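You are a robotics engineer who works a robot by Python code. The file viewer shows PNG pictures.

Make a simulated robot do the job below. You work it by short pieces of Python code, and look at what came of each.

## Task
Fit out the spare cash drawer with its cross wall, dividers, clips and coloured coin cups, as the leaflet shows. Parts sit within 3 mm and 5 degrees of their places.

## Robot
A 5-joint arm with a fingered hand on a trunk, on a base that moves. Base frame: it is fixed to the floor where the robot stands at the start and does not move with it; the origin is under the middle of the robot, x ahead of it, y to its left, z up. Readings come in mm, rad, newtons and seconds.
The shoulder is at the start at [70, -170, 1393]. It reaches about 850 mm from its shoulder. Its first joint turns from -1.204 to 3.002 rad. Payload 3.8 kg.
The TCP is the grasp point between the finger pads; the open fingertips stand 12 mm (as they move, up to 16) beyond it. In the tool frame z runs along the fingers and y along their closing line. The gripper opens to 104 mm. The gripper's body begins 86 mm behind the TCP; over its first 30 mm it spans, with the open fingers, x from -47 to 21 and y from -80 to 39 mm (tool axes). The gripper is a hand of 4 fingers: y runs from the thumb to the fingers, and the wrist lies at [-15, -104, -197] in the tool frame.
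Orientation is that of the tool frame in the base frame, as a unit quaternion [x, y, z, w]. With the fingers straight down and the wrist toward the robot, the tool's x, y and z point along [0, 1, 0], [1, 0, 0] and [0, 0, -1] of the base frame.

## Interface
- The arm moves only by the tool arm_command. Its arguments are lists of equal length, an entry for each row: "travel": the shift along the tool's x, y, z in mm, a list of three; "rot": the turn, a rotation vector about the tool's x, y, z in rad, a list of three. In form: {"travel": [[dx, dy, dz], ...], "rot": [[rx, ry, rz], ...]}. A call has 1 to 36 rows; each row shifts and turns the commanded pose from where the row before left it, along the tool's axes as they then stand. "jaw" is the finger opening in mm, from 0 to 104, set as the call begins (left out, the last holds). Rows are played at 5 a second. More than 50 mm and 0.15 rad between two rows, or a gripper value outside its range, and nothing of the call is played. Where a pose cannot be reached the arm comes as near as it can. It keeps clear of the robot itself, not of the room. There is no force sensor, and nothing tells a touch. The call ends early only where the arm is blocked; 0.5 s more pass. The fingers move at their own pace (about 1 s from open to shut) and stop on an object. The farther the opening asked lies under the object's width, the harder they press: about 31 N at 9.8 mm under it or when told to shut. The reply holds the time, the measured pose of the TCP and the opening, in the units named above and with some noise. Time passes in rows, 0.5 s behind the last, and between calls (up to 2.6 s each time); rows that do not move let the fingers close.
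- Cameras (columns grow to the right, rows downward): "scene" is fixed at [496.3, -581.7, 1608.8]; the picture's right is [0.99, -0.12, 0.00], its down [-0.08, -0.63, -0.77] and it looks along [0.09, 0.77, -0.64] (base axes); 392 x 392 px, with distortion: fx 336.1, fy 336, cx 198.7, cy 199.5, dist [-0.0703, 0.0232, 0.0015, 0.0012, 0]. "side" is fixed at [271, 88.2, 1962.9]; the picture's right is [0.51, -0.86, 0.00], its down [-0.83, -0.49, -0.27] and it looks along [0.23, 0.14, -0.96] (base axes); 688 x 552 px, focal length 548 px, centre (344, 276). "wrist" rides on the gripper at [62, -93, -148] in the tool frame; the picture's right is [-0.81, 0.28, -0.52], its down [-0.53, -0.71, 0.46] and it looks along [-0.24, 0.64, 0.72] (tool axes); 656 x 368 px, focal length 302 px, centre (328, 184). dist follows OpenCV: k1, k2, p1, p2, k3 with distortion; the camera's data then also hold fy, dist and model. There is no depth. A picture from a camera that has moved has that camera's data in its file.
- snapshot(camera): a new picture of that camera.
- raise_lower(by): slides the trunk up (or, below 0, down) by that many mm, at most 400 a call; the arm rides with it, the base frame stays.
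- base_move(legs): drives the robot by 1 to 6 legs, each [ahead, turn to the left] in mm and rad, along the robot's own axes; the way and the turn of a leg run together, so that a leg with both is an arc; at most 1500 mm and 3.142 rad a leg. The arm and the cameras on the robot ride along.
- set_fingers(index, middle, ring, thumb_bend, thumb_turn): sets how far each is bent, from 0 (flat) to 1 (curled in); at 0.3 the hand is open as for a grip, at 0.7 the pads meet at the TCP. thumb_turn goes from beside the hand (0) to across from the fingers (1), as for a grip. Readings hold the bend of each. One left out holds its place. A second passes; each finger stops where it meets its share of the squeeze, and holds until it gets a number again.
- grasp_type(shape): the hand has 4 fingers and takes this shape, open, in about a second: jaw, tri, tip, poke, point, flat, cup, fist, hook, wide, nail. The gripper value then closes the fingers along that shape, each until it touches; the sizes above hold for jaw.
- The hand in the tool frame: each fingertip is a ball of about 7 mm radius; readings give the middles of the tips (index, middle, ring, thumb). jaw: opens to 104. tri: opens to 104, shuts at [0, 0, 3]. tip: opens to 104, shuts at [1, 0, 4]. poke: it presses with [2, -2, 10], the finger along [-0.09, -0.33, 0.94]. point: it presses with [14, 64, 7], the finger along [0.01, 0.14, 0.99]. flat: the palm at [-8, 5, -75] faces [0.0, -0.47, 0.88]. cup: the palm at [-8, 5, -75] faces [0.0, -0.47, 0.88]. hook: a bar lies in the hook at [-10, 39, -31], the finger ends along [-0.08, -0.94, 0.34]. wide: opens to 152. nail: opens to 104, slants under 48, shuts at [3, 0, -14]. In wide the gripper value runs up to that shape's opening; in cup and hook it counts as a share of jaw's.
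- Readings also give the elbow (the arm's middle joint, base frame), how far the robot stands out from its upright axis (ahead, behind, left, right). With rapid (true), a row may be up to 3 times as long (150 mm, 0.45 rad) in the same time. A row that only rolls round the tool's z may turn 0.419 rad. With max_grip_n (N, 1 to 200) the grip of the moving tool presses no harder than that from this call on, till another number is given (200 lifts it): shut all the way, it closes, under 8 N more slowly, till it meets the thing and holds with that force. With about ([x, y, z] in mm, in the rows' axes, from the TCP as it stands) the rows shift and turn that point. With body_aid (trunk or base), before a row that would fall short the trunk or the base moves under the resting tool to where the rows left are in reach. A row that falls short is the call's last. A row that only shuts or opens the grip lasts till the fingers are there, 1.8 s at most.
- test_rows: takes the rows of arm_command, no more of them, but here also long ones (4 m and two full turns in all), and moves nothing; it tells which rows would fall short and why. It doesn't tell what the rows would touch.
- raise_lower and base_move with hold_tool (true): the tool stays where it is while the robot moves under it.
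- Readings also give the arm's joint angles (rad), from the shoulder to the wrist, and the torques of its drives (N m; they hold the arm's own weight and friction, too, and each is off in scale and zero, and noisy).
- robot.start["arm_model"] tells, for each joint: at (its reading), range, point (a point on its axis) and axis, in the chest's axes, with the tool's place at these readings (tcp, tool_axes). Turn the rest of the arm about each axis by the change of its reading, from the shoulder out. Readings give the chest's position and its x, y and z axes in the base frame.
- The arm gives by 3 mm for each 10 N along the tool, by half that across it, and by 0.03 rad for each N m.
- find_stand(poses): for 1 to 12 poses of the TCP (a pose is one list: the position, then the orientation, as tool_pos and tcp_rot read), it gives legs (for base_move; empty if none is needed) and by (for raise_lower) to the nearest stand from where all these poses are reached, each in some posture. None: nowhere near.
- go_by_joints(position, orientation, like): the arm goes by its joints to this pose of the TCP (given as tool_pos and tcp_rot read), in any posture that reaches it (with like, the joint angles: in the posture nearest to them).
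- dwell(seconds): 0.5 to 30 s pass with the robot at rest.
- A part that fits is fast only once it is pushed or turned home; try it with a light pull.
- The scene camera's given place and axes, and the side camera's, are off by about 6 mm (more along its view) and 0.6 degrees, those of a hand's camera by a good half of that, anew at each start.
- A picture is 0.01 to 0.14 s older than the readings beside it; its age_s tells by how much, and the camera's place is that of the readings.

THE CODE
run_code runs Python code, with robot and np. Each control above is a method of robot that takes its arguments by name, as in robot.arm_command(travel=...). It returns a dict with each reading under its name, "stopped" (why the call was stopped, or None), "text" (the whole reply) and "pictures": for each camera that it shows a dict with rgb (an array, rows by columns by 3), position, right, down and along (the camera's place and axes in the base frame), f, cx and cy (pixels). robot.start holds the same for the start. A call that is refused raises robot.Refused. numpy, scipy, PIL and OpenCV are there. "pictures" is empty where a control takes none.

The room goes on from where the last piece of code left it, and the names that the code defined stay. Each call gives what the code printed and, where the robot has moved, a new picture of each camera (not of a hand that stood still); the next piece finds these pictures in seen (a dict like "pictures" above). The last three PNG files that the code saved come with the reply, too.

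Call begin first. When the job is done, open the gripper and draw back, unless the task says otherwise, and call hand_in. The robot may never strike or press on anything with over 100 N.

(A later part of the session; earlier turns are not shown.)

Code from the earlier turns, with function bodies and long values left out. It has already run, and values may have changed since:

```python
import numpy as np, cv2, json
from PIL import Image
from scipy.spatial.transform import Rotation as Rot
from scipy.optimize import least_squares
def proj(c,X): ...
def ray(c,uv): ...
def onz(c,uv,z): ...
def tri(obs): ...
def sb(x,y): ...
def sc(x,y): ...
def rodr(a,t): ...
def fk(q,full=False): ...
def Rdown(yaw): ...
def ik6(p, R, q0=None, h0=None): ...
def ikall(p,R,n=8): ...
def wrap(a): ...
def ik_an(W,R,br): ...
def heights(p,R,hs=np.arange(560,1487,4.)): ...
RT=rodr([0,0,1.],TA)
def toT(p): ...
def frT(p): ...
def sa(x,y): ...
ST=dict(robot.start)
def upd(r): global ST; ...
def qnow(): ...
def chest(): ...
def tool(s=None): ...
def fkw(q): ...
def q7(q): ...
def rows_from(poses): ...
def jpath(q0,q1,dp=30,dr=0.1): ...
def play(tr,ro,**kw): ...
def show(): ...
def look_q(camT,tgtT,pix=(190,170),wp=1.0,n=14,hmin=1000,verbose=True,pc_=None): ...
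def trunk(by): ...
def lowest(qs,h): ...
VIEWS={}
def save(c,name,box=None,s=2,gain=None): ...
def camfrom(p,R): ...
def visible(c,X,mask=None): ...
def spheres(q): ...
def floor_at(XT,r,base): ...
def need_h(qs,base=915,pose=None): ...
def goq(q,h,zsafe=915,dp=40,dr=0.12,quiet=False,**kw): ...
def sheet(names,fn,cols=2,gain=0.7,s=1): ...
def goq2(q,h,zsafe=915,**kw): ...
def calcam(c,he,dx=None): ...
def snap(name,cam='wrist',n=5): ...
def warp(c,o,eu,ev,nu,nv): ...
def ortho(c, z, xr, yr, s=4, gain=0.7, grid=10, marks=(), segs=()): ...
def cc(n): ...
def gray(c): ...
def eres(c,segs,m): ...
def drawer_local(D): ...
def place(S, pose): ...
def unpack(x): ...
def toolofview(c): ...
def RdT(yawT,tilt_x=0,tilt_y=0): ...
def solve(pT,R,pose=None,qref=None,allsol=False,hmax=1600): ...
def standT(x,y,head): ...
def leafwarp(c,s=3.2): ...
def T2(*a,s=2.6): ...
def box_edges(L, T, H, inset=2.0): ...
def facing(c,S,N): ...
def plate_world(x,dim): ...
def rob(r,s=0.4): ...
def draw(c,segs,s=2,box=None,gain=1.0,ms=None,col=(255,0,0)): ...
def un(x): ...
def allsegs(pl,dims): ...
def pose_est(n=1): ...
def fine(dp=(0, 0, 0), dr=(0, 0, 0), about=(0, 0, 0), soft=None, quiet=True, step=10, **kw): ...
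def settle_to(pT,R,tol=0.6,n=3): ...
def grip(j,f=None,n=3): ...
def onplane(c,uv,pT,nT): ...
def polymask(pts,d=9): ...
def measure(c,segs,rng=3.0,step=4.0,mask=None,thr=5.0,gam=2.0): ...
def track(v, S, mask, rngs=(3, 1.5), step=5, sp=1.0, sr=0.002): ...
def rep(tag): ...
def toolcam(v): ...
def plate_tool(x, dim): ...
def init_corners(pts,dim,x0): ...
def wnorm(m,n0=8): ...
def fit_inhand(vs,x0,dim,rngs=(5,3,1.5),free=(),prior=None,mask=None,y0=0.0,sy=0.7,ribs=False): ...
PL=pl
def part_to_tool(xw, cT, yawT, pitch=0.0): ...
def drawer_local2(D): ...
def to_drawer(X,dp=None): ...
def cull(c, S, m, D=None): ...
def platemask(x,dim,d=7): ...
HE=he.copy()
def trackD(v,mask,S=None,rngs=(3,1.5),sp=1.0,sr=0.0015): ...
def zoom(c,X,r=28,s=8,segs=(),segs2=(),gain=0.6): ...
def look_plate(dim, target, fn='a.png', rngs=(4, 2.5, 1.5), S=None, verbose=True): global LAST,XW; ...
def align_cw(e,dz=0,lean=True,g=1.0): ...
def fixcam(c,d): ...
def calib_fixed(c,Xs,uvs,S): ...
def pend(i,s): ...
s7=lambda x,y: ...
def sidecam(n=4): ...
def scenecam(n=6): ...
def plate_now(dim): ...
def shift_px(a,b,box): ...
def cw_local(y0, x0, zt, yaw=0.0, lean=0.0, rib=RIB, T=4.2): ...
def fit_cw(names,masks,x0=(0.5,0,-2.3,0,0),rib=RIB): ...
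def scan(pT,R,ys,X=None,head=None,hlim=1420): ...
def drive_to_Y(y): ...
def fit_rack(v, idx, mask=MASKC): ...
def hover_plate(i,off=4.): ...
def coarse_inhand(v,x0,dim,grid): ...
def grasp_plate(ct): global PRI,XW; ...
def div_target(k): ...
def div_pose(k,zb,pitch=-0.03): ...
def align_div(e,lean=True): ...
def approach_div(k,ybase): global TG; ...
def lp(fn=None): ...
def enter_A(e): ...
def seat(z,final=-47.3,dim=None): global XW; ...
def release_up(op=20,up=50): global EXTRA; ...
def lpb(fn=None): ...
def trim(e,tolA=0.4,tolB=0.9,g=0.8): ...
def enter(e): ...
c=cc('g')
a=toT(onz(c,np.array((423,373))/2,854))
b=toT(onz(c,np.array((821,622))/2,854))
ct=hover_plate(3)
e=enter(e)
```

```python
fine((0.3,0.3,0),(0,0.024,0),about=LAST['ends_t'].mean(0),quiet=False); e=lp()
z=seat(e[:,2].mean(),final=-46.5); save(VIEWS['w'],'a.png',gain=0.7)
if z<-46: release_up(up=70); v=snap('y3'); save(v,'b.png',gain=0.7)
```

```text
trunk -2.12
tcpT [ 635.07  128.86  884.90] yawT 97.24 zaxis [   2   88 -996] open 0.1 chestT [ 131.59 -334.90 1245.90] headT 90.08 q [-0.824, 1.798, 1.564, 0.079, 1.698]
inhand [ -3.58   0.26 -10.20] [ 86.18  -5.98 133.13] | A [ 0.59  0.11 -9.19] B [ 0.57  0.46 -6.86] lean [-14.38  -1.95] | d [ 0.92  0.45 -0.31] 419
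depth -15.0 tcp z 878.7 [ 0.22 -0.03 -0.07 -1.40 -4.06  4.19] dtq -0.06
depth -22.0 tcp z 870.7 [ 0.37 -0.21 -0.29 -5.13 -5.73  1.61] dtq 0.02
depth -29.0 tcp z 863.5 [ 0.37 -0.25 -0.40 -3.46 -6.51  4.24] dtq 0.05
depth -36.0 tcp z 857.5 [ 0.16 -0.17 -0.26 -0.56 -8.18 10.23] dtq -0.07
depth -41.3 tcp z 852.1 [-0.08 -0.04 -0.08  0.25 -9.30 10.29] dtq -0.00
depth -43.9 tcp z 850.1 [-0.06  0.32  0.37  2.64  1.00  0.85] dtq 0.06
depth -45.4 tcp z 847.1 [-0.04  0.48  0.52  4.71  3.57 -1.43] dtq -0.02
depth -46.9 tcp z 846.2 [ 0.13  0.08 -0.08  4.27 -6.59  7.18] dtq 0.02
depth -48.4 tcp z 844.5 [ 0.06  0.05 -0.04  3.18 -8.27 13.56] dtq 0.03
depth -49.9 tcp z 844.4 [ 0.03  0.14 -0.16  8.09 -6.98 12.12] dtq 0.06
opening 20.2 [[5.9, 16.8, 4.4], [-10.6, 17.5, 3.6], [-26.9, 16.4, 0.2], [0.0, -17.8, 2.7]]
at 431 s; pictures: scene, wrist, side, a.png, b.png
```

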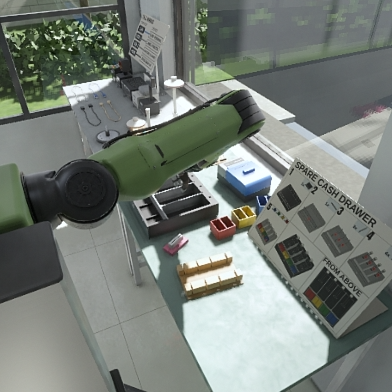

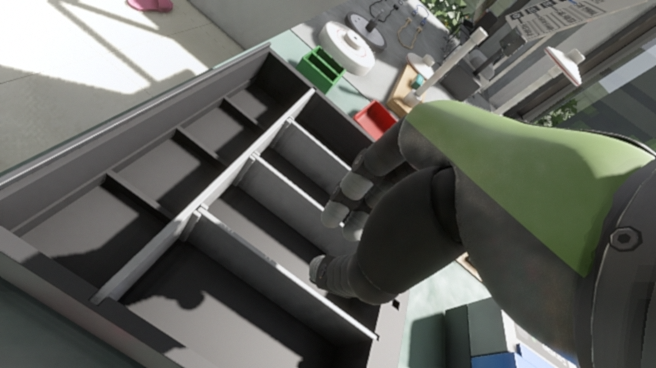

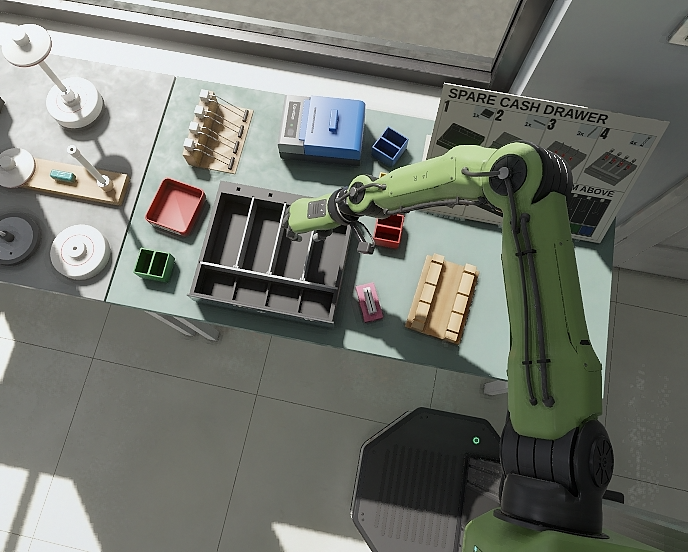

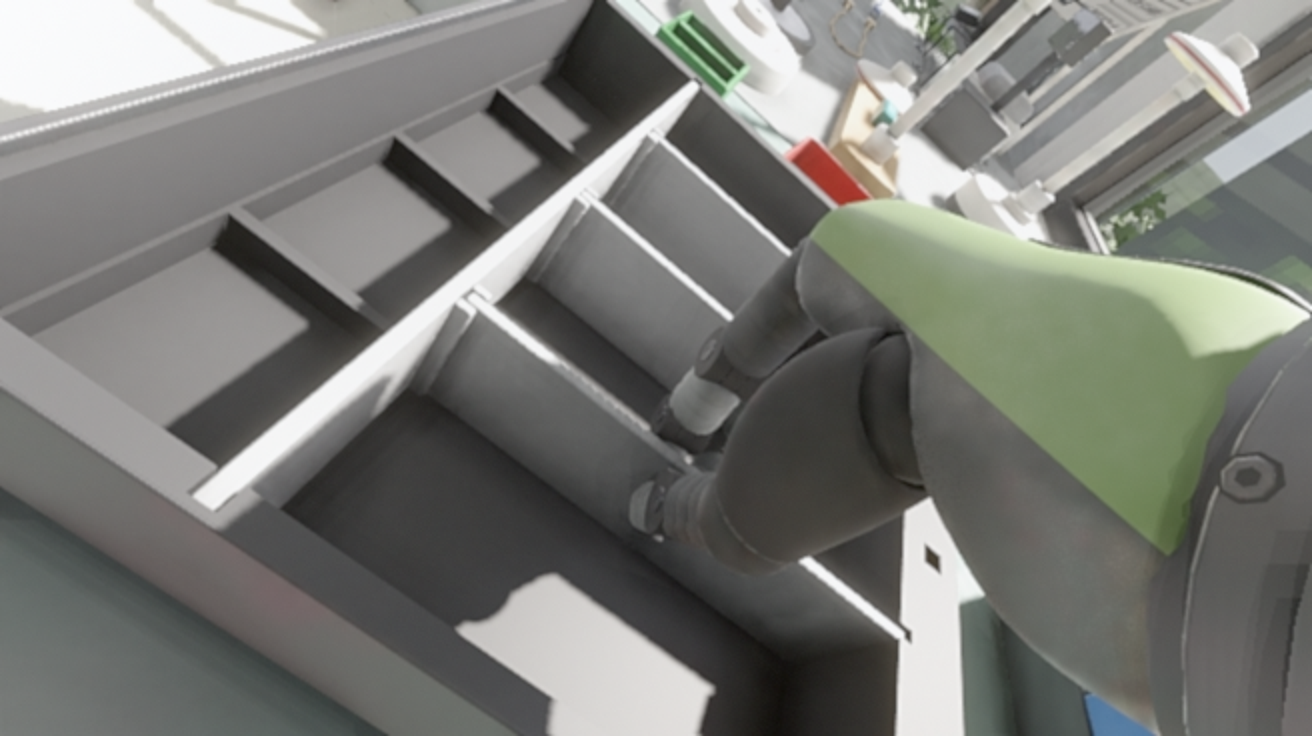

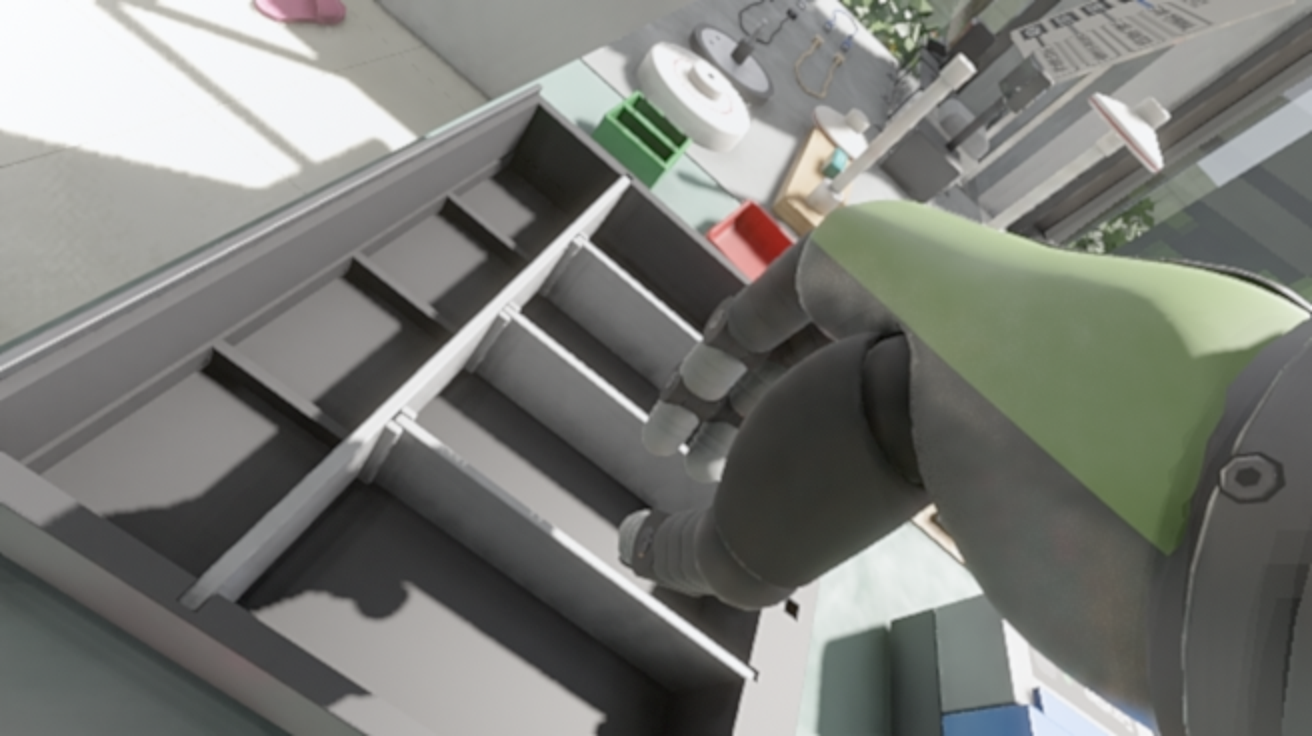

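```python
k2c=[[(768,262),(816,298),(786,371),(733,337)],[(697,430),(743,461),(709,531),(661,511)],[(617,602),(665,628),(630,701),(574,689)],[(520,793),(584,796),(549,877),(493,877)]]
k1c=[[(783,340),(843,369),(816,440),(756,417)],[(716,518),(773,540),(745,604),(690,594)],[(646,689),(707,690),(679,760),(618,760)],[(579,847),(645,847),(617,914),(553,915)]]
k0c=[[(706,358),(696,258),(773,268),(780,353)],[(857,366),(850,287),(905,292),(910,362)],[(968,375),(960,307),(1003,311),(1007,372)],[(1053,380),(1046,322),(1080,325),(1083,378)]]
for i in range(4):
    o=[T2(('k2',k2c[i][j]),('k1',k1c[i][j]),('k0',k0c[i][j]),s=3) for j in range(4)]; print(i,np.array([a for a,b in o]).round(1).tolist(),[b for a,b in o])
print('roller1',T2(('k1',(300,175)),('k0',(613,703)),s=3),'roller2',T2(('k1',(236,371)),('k0',(747,667)),('k2',(125,228)),s=3),T2(('k1',(116,731)),('k0',(934,616)),s=3))
print('bend',T2(('k1',(478,882)),('k0',(1050,424)),('k2',(388,841)),s=3),T2(('k1',(492,829)),('k0',(1026,428)),('k2',(410,776)),s=3))
print('root',T2(('k1',(540,881)),('k2',(459,845)),('k0',(1048,383)),s=3),T2(('k1',(750,331)),('k0',(682,362)),('k2',(727,257)),s=3),T2(('k1',(733,396)),('k0',(738,363)),('k2',(708,319)),s=3))
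print('cube bottom',T2(('k1',(745,323)),('k0',(651,355)),s=3),'holder top',T2(('k1',(833,306)),('k0',(581,248)),s=3),T2(('k1',(749,264)),('k0',(595,378)),s=3),'base',T2(('k1',(247,34)),('k0',(526,775)),s=3),T2(('k1',(8,803)),('k0',(962,641)),s=3))
```

```text
0 [[805.4, 427.6, 871.6], [805.7, 445.7, 871.2], [824.1, 445.7, 871.7], [823.8, 428.5, 871.1]] [np.float64(2.4), np.float64(1.5), np.float64(0.2), np.float64(1.3)]
1 [[846.4, 426.8, 872.9], [848.4, 444.6, 871.2], [866.2, 444.2, 871.3], [865.4, 428.0, 872.1]] [np.float64(1.7), np.float64(1.8), np.float64(0.7), np.float64(0.9)]
2 [[887.2, 425.0, 874.0], [889.9, 443.2, 870.6], [908.4, 442.7, 871.1], [907.2, 426.0, 872.0]] [np.float64(2.2), np.float64(0.7), np.float64(0.8), np.float64(0.8)]
3 [[930.1, 423.9, 872.6], [931.6, 441.5, 871.2], [950.6, 441.2, 871.7], [947.9, 424.5, 873.2]] [np.float64(0.6), np.float64(0.7), np.float64(0.8), np.float64(1.1)]
roller1 (array([ 812.06,  350.60,  808.13]), np.float64(0.6)) roller2 (array([ 854.27,  349.59,  808.18]), np.float64(0.8)) (array([ 939.25,  347.46,  807.76]), np.float64(0.4))
bend (array([ 947.30,  410.97,  858.94]), np.float64(1.2)) (array([ 933.75,  410.11,  858.25]), np.float64(1.2))
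root (array([ 947.56,  424.80,  860.15]), np.float64(0.3)) (array([ 806.84,  427.11,  860.11]), np.float64(0.2)) (array([ 821.41,  427.98,  860.75]), np.float64(0.9))
cube bottom (array([ 805.56,  429.74,  851.88]), np.float64(0.1)) holder top (array([ 793.45,  450.18,  851.44]), np.float64(0.0)) (array([ 792.75,  425.26,  851.72]), np.float64(0.7)) base (array([ 790.86,  338.10,  802.51]), np.float64(0.0)) (array([ 958.97,  333.99,  803.94]), np.float64(0.1))
at 431 s; pictures: none, as the robot has not moved
```

```python
CL=np.array([[814.8,436.9],[856.6,435.9],[898.3,434.2],[940,432.8]])
for tilt in (-15,-25,-35):
    print('TILT',tilt)
    print(' far'); scan([940,433,868],RdT(88,0,tilt),[100,50,0,-50],X=131,head=90)
    print(' near'); scan([815,437,868],RdT(88,0,tilt),[100,0,-100],X=131,head=90)
    print(' place'); scan([731.5,306,875],RdT(0,0,tilt),[100,50,0,-50,-100],X=131,head=90)
```

```text
TILT -15
 far
  Y 100 h 1097 [-0.96, 1.75, 0.43, 0.91, 1.63] m 0.19 [-20.00  58.10  10.30]
 near
  Y 0 h 1210 [-0.98, 1.85, 1.1, 0.23, 1.73] m 0.17 [-6.00  5.80  6.90]
  Y -100 h 1098 [-1.06, 2.14, 0.78, 0.52, 2.02] m 0.09 [-4.50  5.00  2.70]
 place
  Y 100 h 1527 [-0.13, 0.65, 0.89, -1.0, 1.49] m 0.86 [-1.00 -0.70  2.30]
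  Y 50 h 1500 [-0.04, 0.66, 0.92, -1.1, 1.43] m 0.89 [-1.50 -0.60  2.30]
  Y 0 h 1463 [0.07, 0.67, 0.97, -1.23, 1.37] m 0.78 [-2.00 -0.50  2.20]
  Y -50 h 1410 [0.18, 0.69, 1.03, -1.38, 1.3] m 0.63 [-2.50 -0.40  2.00]
  Y -100 h 1328 [0.32, 0.73, 1.13, -1.58, 1.2] m 0.43 [-3.30 -0.30  1.50]
TILT -25
 far
  Y 100 h 1181 [-0.92, 1.66, 0.74, 0.46, 1.42] m 0.23 [-19.70  41.90  22.30]
  Y 50 h 1127 [-0.98, 1.8, 0.66, 0.54, 1.57] m 0.17 [-9.70 18.80  7.70]
 near
  Y 100 h 1301 [-0.85, 1.48, 1.3, -0.1, 1.23] m 0.30 [ 15.00  -9.30 -18.70]
  Y 0 h 1225 [-1.0, 1.86, 1.24, -0.05, 1.63] m 0.15 [-4.00  3.50  6.00]
 place
  Y 100 h 1492 [-0.1, 0.67, 0.97, -1.24, 1.36] m 0.77 [-1.60 -0.50  2.50]
  Y 50 h 1454 [-0.0, 0.69, 1.03, -1.37, 1.3] m 0.64 [-2.10 -0.40  2.40]
  Y 0 h 1402 [0.1, 0.72, 1.1, -1.52, 1.22] m 0.49 [-2.70 -0.30  2.20]
  Y -50 h 1320 [0.24, 0.77, 1.2, -1.73, 1.12] m 0.28 [-3.50 -0.20  1.60]
TILT -35
 far
  Y 50 h 1166 [-0.94, 1.75, 0.88, 0.19, 1.4] m 0.21 [-8.10 12.50  9.00]
  Y 0 h 1117 [-1.03, 1.9, 0.76, 0.28, 1.58] m 0.12 [-5.10  8.40  4.60]
  Y -50 h 1038 [-1.13, 2.06, 0.47, 0.53, 1.76] m 0.02 [-7.30 12.20  2.40]
 near
  Y 100 h 1309 [-0.71, 1.34, 1.38, -0.33, 0.94] m 0.44 [ 5.50 -2.20 -3.90]
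  Y 0 h 1225 [-1.01, 1.87, 1.36, -0.31, 1.54] m 0.14 [-2.20  2.00  4.70]
 place
  Y 100 h 1439 [-0.08, 0.72, 1.09, -1.51, 1.23] m 0.50 [-2.30 -0.30  2.60]
  Y 50 h 1388 [0.02, 0.75, 1.17, -1.66, 1.15] m 0.35 [-2.90 -0.30  2.40]
  Y 0 h 1307 [0.16, 0.81, 1.27, -1.86, 1.04] m 0.15 [-3.80 -0.20  1.80]
at 431 s; pictures: none, as the robot has not moved
```

```python
CP_=dict(a=17.5,b=19.,h=20.,s=7.2,zw=-11.1,u1=23.,z1=-12.8,u2=86.,z2=-63.4,r=4.3,l=30.,rw=1.0)
def clip_edges(R,t,C,g=None):
    # clip frame: origin cube top centre, x toward the roller, z up
    g=g or CP_; Cl=R.T@(C-t); S=[];K=[]
    Sb,Nb,Kb=box_edges(g['a'],g['b'],g['h'],2.5)
    for sx in (1,-1):
        Sb=np.r_[Sb,[[(sx*g['a']/2,-g['b']/2+2.5,-g['h']),(sx*g['a']/2,g['b']/2-2.5,-g['h'])]]]; Nb=np.r_[Nb,[[(sx,0,0),(0,0,-1)]]]
    Sb[8:10,:,1]*=(g['b']/2-2.5)/(g['b']/2-1)
    v=Cl-Sb.mean(1); v/=np.linalg.norm(v,axis=1)[:,None]; fc=(Nb*v[:,None]).sum(-1); vis=list(fc.max(1)>0.12); S+=list(Sb); K+=['cube']*len(Sb)
    def cyl(A,B,r,k):
        A=np.array(A,float);B=np.array(B,float); n=np.cross(B-A,A-Cl); n/=np.linalg.norm(n)
        for s in (1,-1): S.append(np.array([A+s*r*n,B+s*r*n])); K.append(k); vis.append(True)
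    for s in (1,-1):
        P0=np.array([g['a']/2,s*g['s'],g['zw']]); P1=np.array([g['u1'],s*g['s'],g['z1']]); P2=np.array([g['u2'],s*g['s'],g['z2']])
        cyl(P0+0.15*(P1-P0),P1-0.15*(P1-P0),g['rw'],'w1'); cyl(P1+0.04*(P2-P1),P2-0.1*(P2-P1),g['rw'],'w2')
    cyl((g['u2'],-g['l']/2+1.5,g['z2']),(g['u2'],g['l']/2-1.5,g['z2']),g['r'],'roll')
    for s in (1,-1):
        c=np.array([g['u2'],s*g['l']/2,g['z2']]); d=Cl-c; d[1]=0; d/=np.linalg.norm(d); tt=np.cross([0,1,0],d); sg=-1 if (Cl-c)[1]*s>0 else 1
        S.append(np.array([c+sg*0.96*g['r']*d-0.35*g['r']*tt,c+sg*0.96*g['r']*d+0.35*g['r']*tt])); K.append('rend'); vis.append(True)
    return np.array(S)@R.T+t,np.array(K),np.array(vis)
def clipT(x): return RT@Rot.from_euler('ZYX',x[3:6]).as_matrix(),frT(x[:3])
gk=list(CP_); vn=['k0','k1','k2']
for n in vn: VIEWS[n]['tp']=toolofview(VIEWS[n])
x=np.r_[np.c_[CL,[871.4]*4,[np.radians(-91.9)]*4].ravel(),[CP_[k] for k in gk],np.zeros(18)]; x00=x.copy()
def unc(x): return np.c_[x[:16].reshape(4,4),np.zeros((4,2))],dict(zip(gk,x[16:28])),x[28:].reshape(-1,6)
def csegs(x,c):
    ps,g,_=unc(x); o=[clip_edges(*clipT(p),c['position'],g) for p in ps]; return [np.concatenate([k[j] for k in o]) for j in range(3)]
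for rng in (2.5,1.5,1.2):
    Ms=[];Vs=[]
    for n,d in zip(vn,unc(x)[2]):
        c=calcam(VIEWS[n],HE,d); S,K,vv=csegs(x,c); Vs.append(vv); Ms.append(wnorm(measure(c,S[vv],rng,3),5))
    def f(x):
        r=[]
        for n,d,m,vv in zip(vn,unc(x)[2],Ms,Vs):
            c=calcam(VIEWS[n],HE,d); r.append(rob(eres(c,csegs(x,c)[0][vv],m))*m[:,7])
        dv=unc(x)[2]; return np.concatenate(r+[(dv[:,:3]/.45).ravel(),(dv[:,3:]/.001).ravel(),(x[16:28]-x00[16:28])/1.5])
    x=least_squares(f,x,x_scale='jac',max_nfev=8).x
ps,g,dv=unc(x); print(ps[:,:3],np.degrees(ps[:,3]),{k:round(float(v),2) for k,v in g.items()},dv[:,:3]); CLP=ps; CP_=g
c=calcam(VIEWS['k1'],HE,dv[1]); S,K,vv=csegs(x,c); Image.fromarray(draw(c,S[vv],4,(0,20,300,320),gain=1.1)).save('a.png')
c=calcam(VIEWS['k0'],HE,dv[0]); S,K,vv=csegs(x,c); Image.fromarray(draw(c,S[vv],5,(160,70,380,260),gain=1.1)).save('b.png')
```

```text
[[ 814.83  437.20  871.42]
 [ 856.81  436.07  871.47]
 [ 898.80  434.76  871.48]
 [ 940.68  433.70  871.50]] [-91.71 -91.66 -91.63 -91.61] {'a': 17.06, 'b': 18.94, 'h': 18.88, 's': 7.04, 'zw': -10.31, 'u1': 23.37, 'z1': -11.66, 'u2': 86.48, 'z2': -63.41, 'r': 4.54, 'l': 29.53, 'rw': 0.95} [[ 0.14  0.29 -0.02]
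 [-0.32 -0.17 -0.18]
 [ 0.19 -0.12  0.20]]
at 431 s; pictures: a.png, b.png
```

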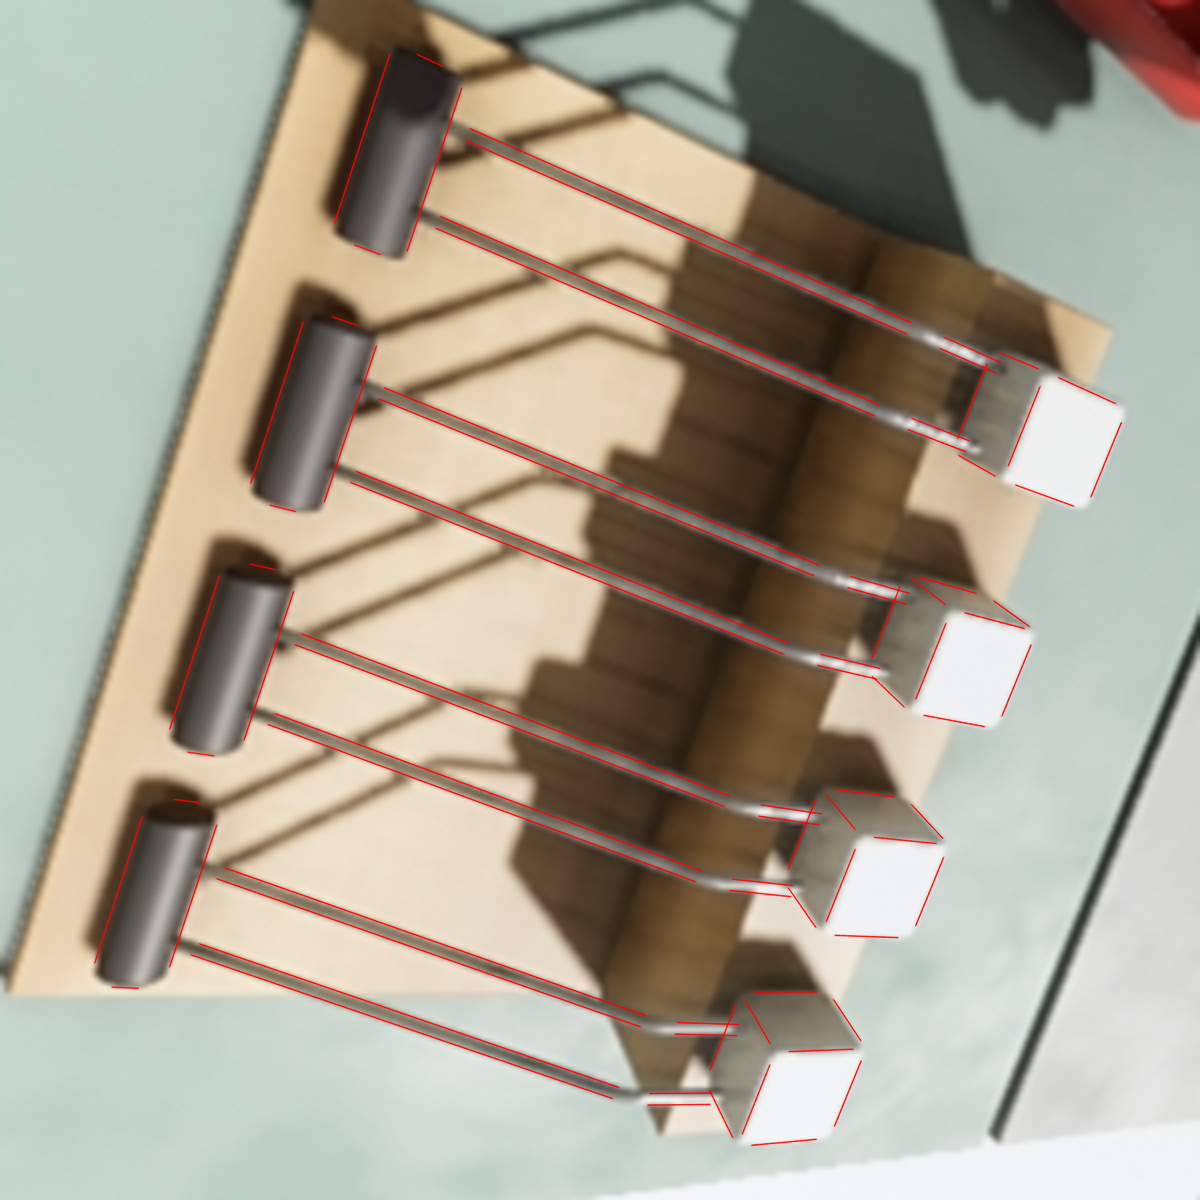

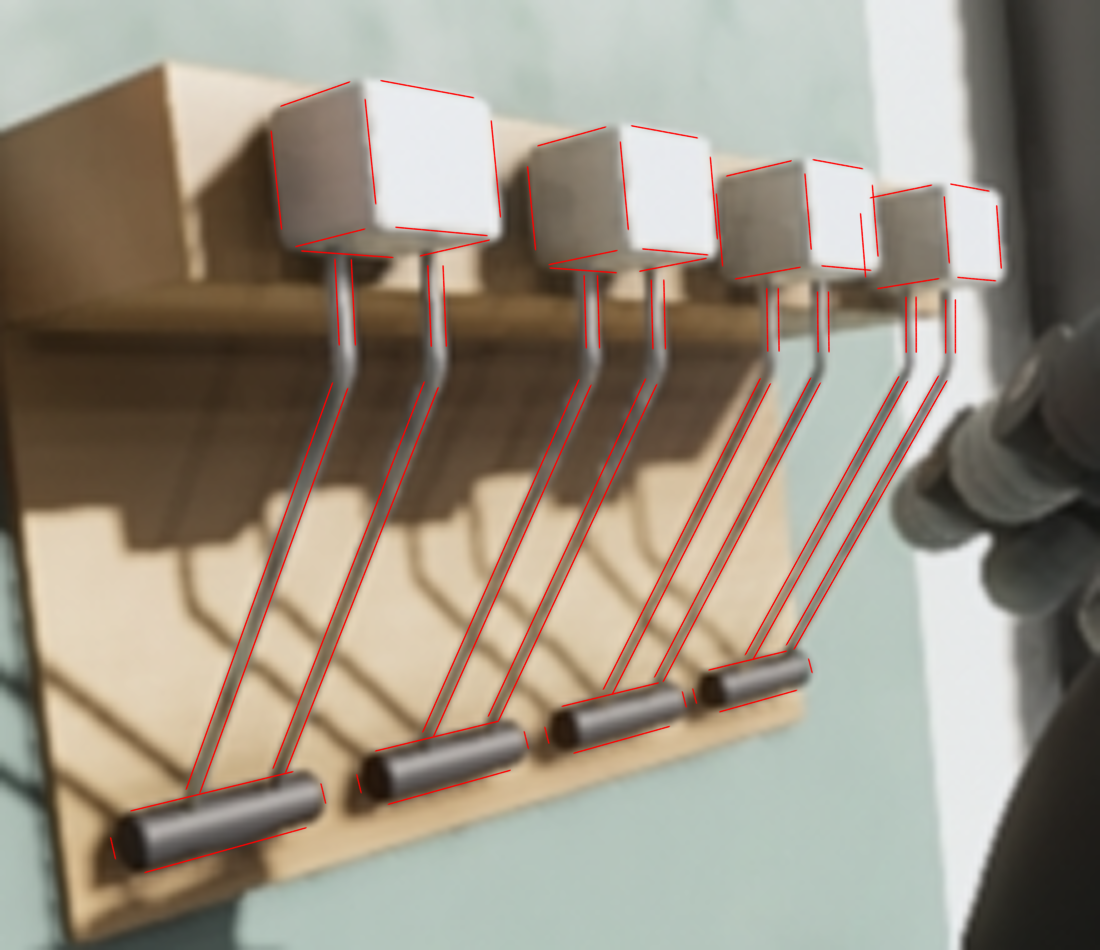

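```python
trunk(50); upd(robot.grasp_type(shape='tip'))
for op in (32,24,17,13): grip(op,n=4)
grip(30); drive_to_Y(0); show(); v=snap('t0'); save(v,'a.png',gain=0.8)
```

```text
opening 31.4 [[-0.3, 22.0, 3.9], [-8.7, -3.9, -47.1], [-25.9, -6.8, -55.0], [-0.7, -23.9, 3.3]]
opening 23.7 [[-0.6, 18.6, 4.0], [-9.7, -3.8, -47.2], [-25.0, -7.4, -55.6], [0.1, -21.1, 2.3]]
opening 17.7 [[1.6, 14.7, 4.6], [-8.7, -3.8, -47.0], [-25.0, -7.4, -55.6], [0.3, -16.3, 2.9]]
opening 11.4 [[0.1, 13.3, 4.0], [-7.9, -3.9, -47.0], [-25.3, -7.0, -55.2], [-0.2, -14.6, 3.4]]
opening 27.9 [[0.7, 21.8, 3.1], [-7.9, -3.9, -47.0], [-25.3, -7.0, -55.2], [-0.2, -21.5, 2.6]]
tcpT [ 634.27  468.74  964.60] yawT 97.12 zaxis [   0   85 -996] open 28.2 chestT [  130.75     4.87  1324.60] headT 90.15 q [-0.826, 1.799, 1.56, 0.087, 1.702]
at 444 s; pictures: scene, wrist, side, a.png
```

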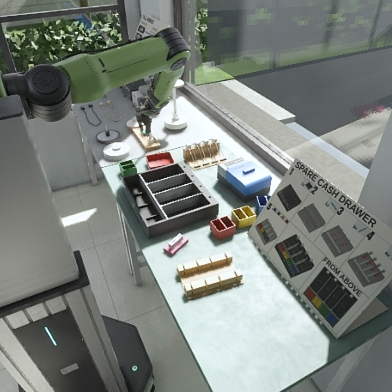

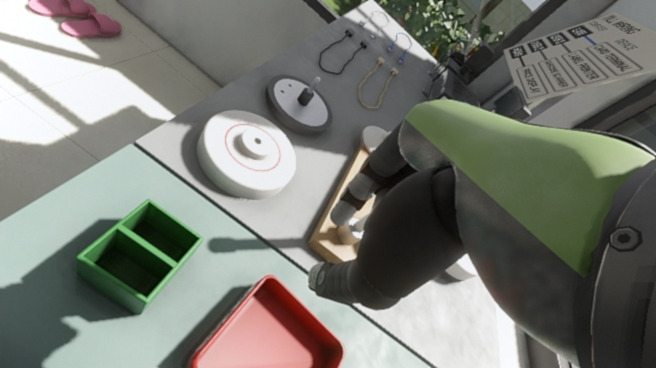

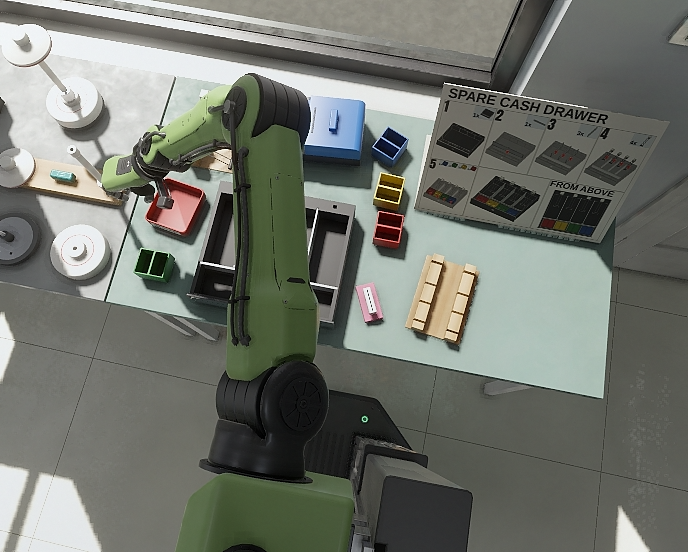

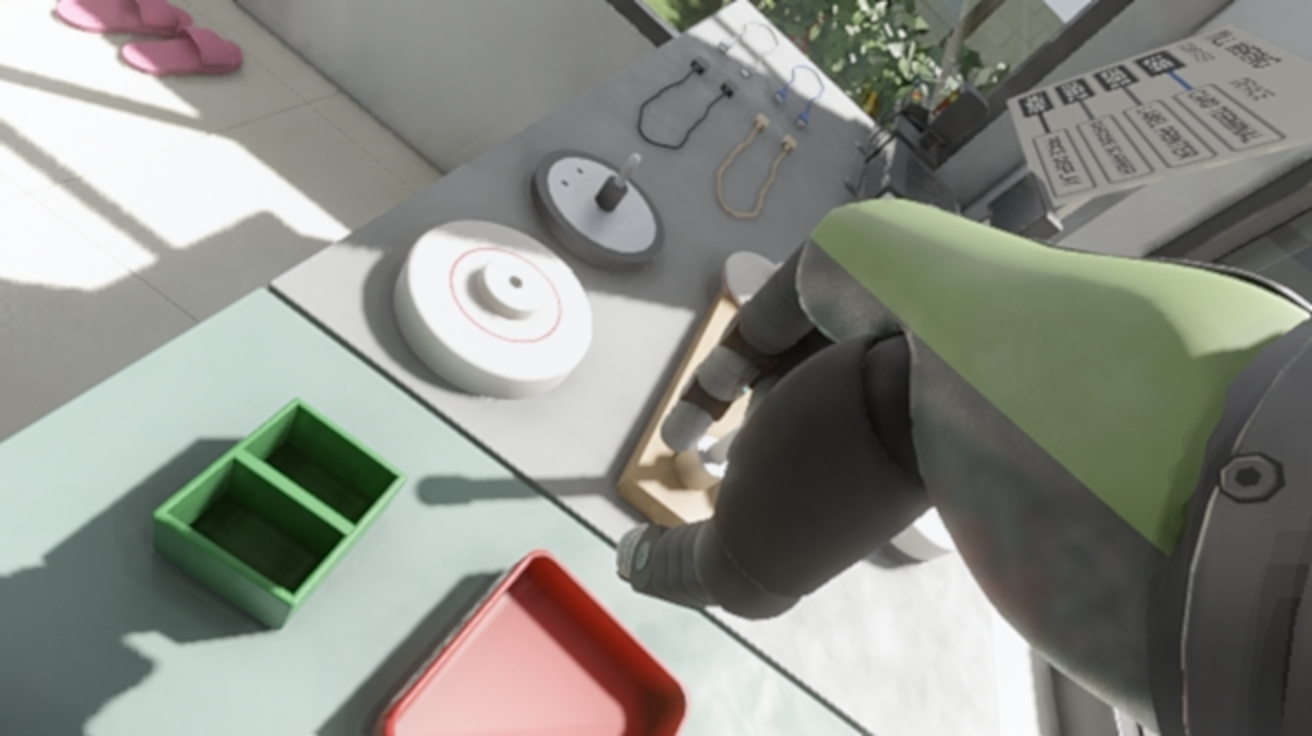

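```python
GC=np.array([0.3,-0.7,3.6]); TILT=-25; GD=5.5
MASKT=polymask([(328,215),(338,195),(355,165),(372,145),(402,115),(415,97),(450,95),(520,114),(656,146),(656,368),(560,368),(497,322),(467,259),(402,300),(380,311),(345,304),(312,293),(305,275),(312,260),(356,255),(362,215),(345,228),(335,228)],7)
def fit_clip_world(c,x0,mask,rngs=(3,2,1.5),sig=(2,2,0.5,0.02,0.005,0.005)):
    x=x0.copy()
    for rng in rngs:
        S,K,vv=clip_edges(*clipT(x),c['position']); m=wnorm(measure(c,S[vv],rng,2.5,mask),5)
        x=least_squares(lambda x:np.r_[rob(eres(c,clip_edges(*clipT(x),c['position'])[0][vv],m),0.3*rng)*m[:,7],(x-x0)/sig],x,x_scale=[1,1,1,.01,.01,.01]).x
    return x
def hover_clip(i,up=22.):
    x=CLP[i]; R=RdT(np.degrees(x[3])+180,0,TILT); pT=x[:3]+[0,0,up-GD]-toT(R@GC)
    q,h=solve(pT,R,qref=np.array([-1,1.86,1.2,0,1.6])); goq2(q,h,zsafe=876); upd(robot.dwell(seconds=0.5))
    return trim_clip(i)
def trim_clip(i,n=4):
    for it in range(n):
        v=snap('g',n=3); c=calcam(v,HE); p,R=toolofview(v); x=fit_clip_world(c,CLP[i],MASKT)
        dp=x[:3]-[0,0,GD]-toT(p+R@GC); dr=toT(Rot.from_matrix(RdT(np.degrees(x[3])+180,0,TILT)@R.T).as_rotvec())
        print('clip',x[:3],np.degrees(x[3:]),'err',dp,1000*dr)
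        if np.abs(dp[:2]).max()<0.5 and np.abs(dr).max()<0.012 or it==n-1: break
        fine((dp[0],dp[1],0),dr*(np.abs(dr).max()>0.008),about=GC)
    S,K,vv=clip_edges(*clipT(x),c['position']); Image.fromarray(np.hstack([draw(c,[],3,(200,150,420,368)),draw(c,S[vv],3,(200,150,420,368))])).save('a.png')
    return dp,x
dp,xc=hover_clip(0)
```

```text
tcpT [ 812.89  436.71  893.10] yawT 88.39 zaxis [ 425  -12 -905] open 28.2 chestT [  129.98     3.34  1254.70] headT 90.14 q [-0.988, 1.836, 1.253, -0.061, 1.606]
clip [ 814.91  435.28  871.24] [-91.77   0.10  -0.03] err [  0.70   0.22 -23.64] [-0.24  1.30 -3.46]
clip [ 814.93  435.17  871.28] [-91.76   0.10  -0.05] err [  0.39   0.20 -23.49] [-0.10  1.27 -3.11]
at 448 s; pictures: scene, wrist, side, a.png
```

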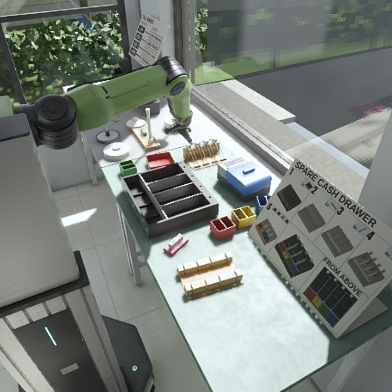

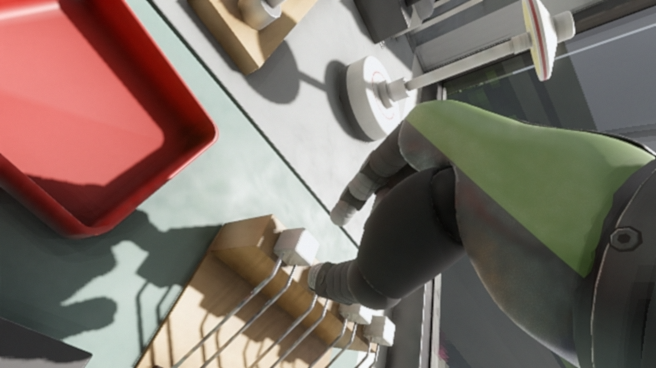

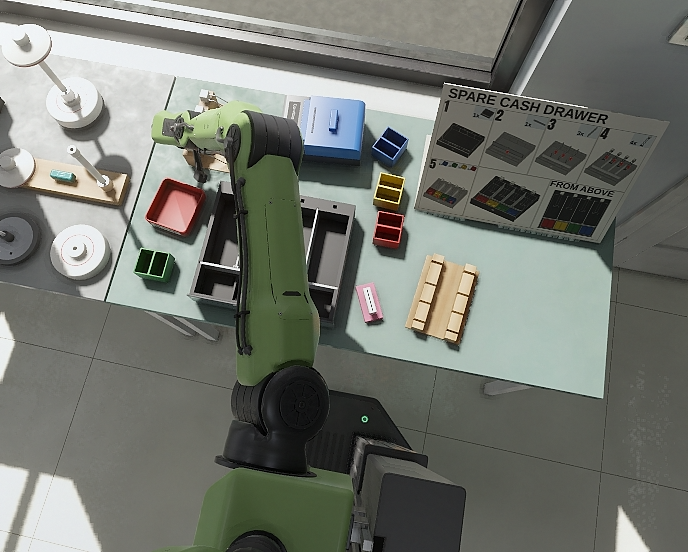

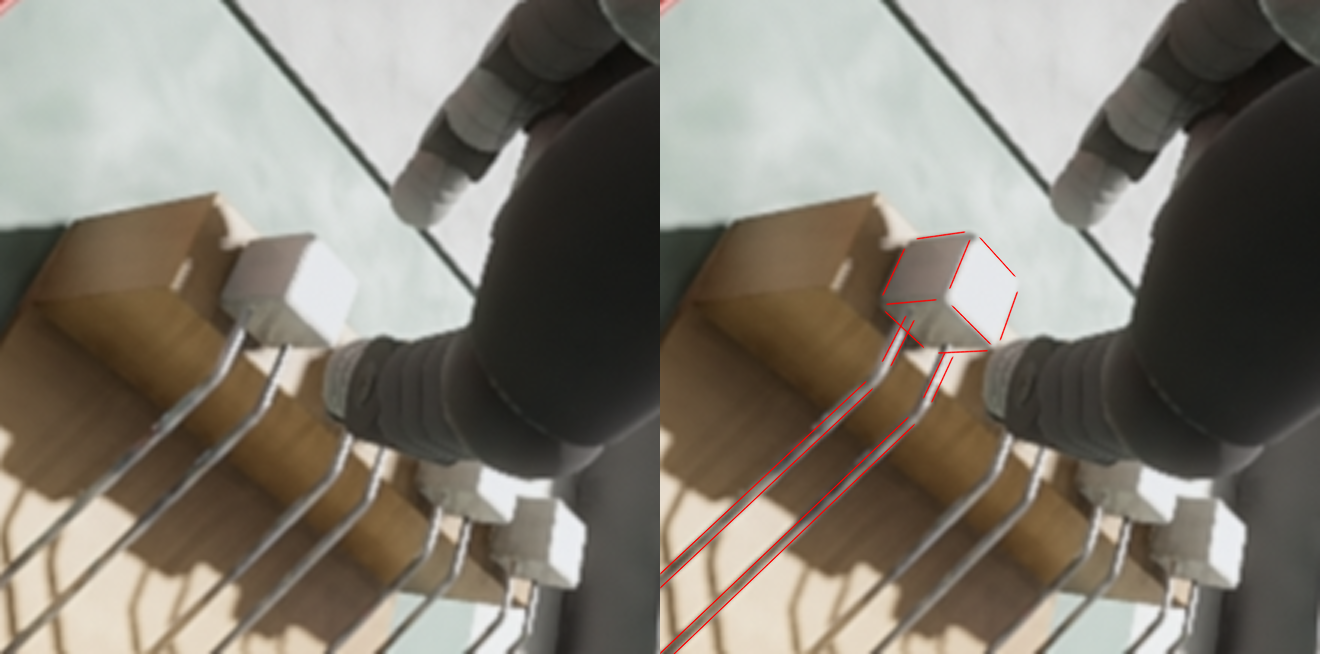

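```python
trunk(dp[2]+10); dp,xc=trim_clip(0,3); trunk(dp[2]); dp,xc=trim_clip(0,1); print(ST['joint torques'],ST['fingertips'])
c=scenecam(); Image.fromarray(draw(c,[],12,(160,115,240,175))).save('b.png')
```

```text
clip [ 815.02  437.17  871.53] [-91.87   0.07  -0.07] err [  0.54   0.68 -10.30] [-1.27  1.09 -5.01]
clip [ 814.57  436.85  871.48] [-91.84   0.07  -0.07] err [ -0.36  -0.18 -10.93] [ 0.88 -1.42 -4.84]
clip [ 816.99  437.70  871.52] [-92.71   0.12  -0.09] err [ 1.08 -0.03 -0.62] [ -0.37   2.17 -19.34]
[7.39, 8.85, -0.1, -3.49, -0.15, -0.27, 0.08] [[0.7, 21.8, 3.1], [-7.9, -3.9, -47.0], [-25.3, -7.0, -55.2], [-0.6, -23.1, 3.3]]
at 451 s; pictures: scene, wrist, side, a.png, b.png
```

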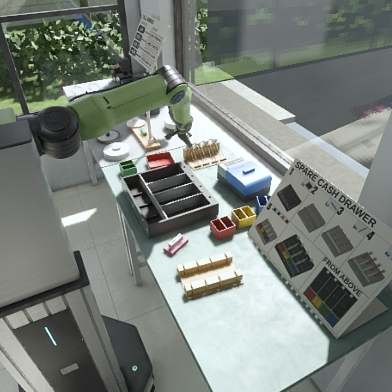

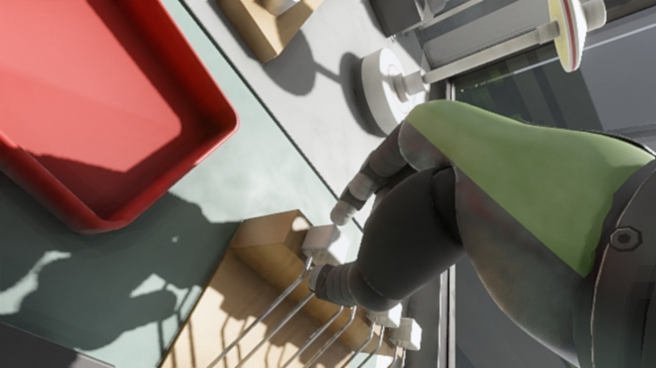

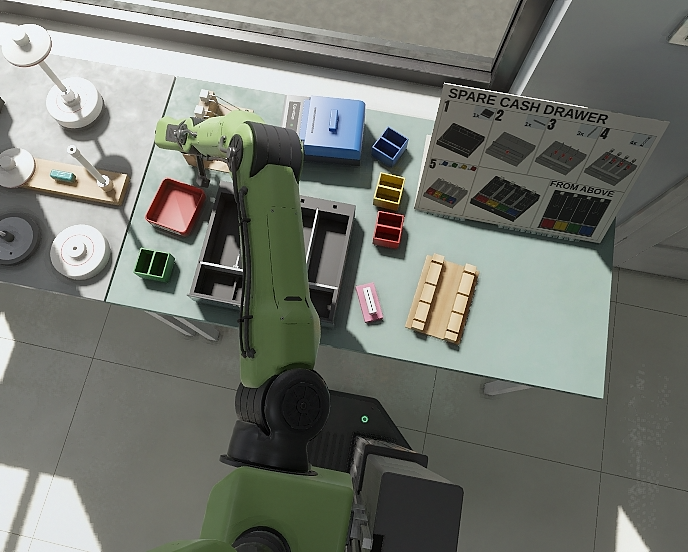

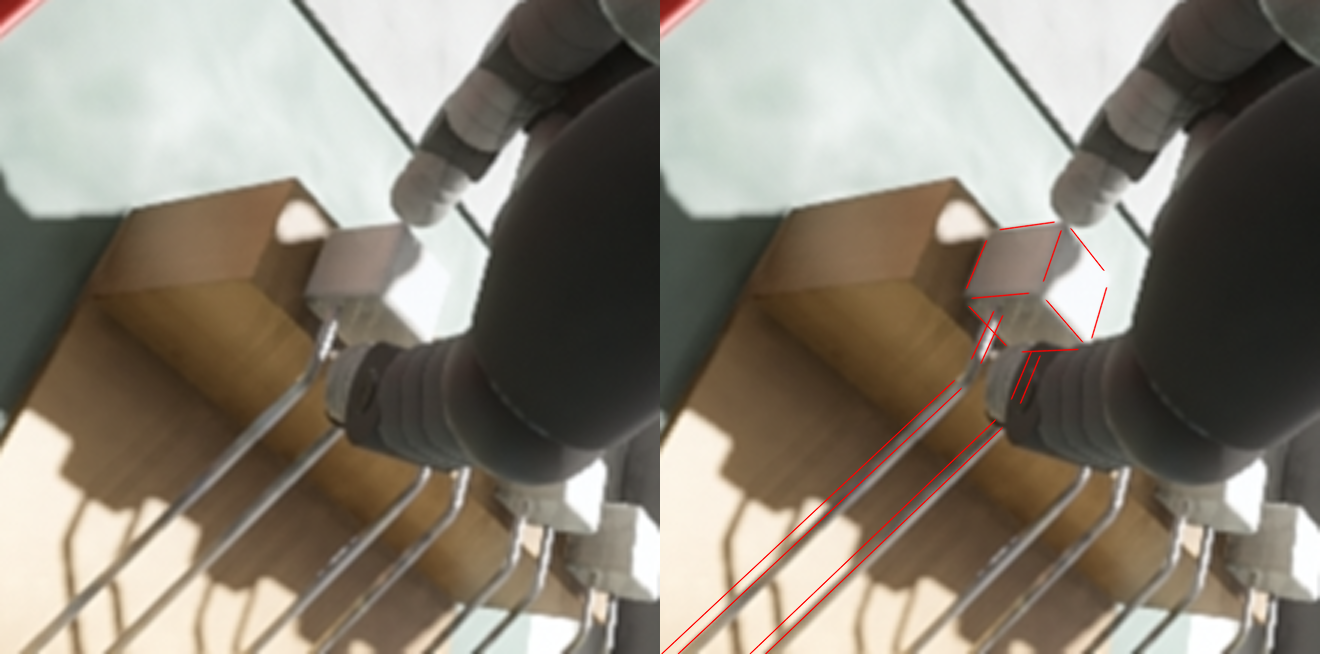

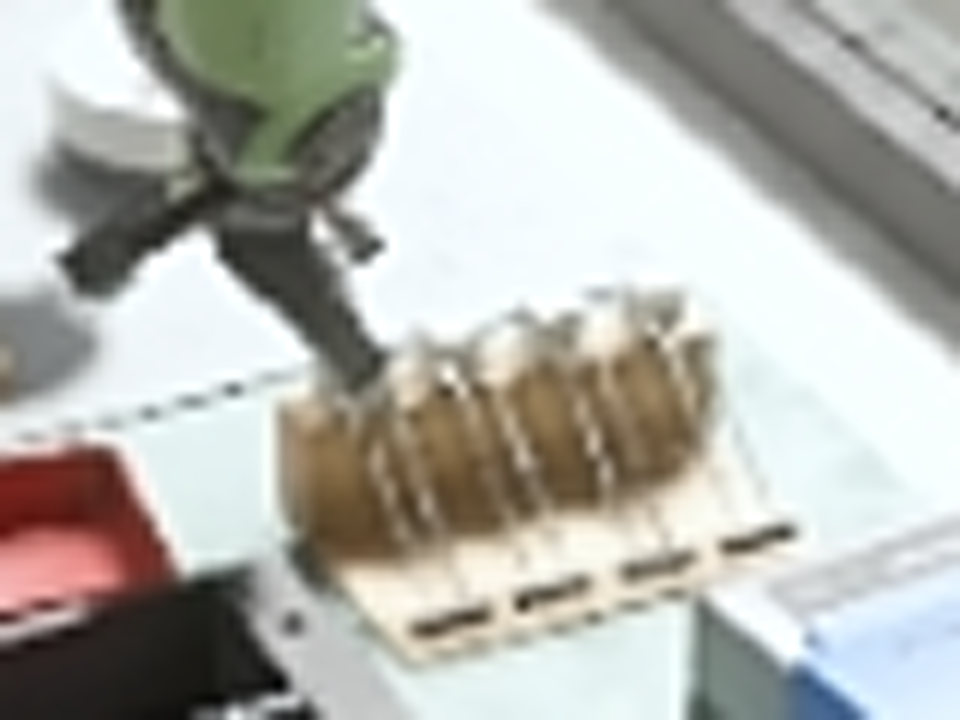

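```python
def clipstat(tag,idx=(0,)):
    v=snap('g',n=4); c=calcam(v,HE); p,R=toolofview(v)
    for i in idx:
        x=fit_clip_world(c,CLP[i],MASKT,rngs=(3,2,1.5,1.5),sig=(3,3,0.7,0.05,0.03,0.03)); print(tag,i,x[:3],np.degrees(x[3:]),'gc rel',toT(p+R@GC)-x[:3])
    print('   ',ST['fingertips'][0],ST['fingertips'][3],ST['joint torques'])
    S,K,vv=clip_edges(*clipT(fit_clip_world(c,CLP[idx[0]],MASKT,rngs=(3,2,1.5,1.5),sig=(3,3,0.7,0.05,0.03,0.03))),c['position']); return np.hstack([draw(c,[],4,(240,190,400,340)),draw(c,S[vv],4,(240,190,400,340))])
a=clipstat('now',(0,1)); trunk(2); b=clipstat('up2',(0,1)); Image.fromarray(np.vstack([a,b])).save('a.png')
```

```text
now 0 [ 817.19  437.62  871.57] [-91.96   0.64  -1.20] gc rel [-1.28  0.11 -4.93]
now 1 [ 858.88  434.91  871.55] [-92.22   0.35  -0.09] gc rel [-42.97   2.82  -4.92]
    [0.7, 21.8, 3.1] [-0.6, -23.1, 3.3] [7.39, 8.85, -0.1, -3.49, -0.15, -0.27, 0.08]
up2 0 [ 816.26  437.10  871.62] [-91.08  -0.12  -0.51] gc rel [-0.54  0.16 -3.58]
up2 1 [ 858.11  434.26  871.49] [-92.95   0.26   0.05] gc rel [-42.39   2.99  -3.45]
    [0.7, 21.8, 3.1] [1.2, -23.0, 2.5] [8.15, 8.84, -0.13, -3.37, -0.12, -0.36, 0.03]
at 452 s; pictures: scene, wrist, side, a.png
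```

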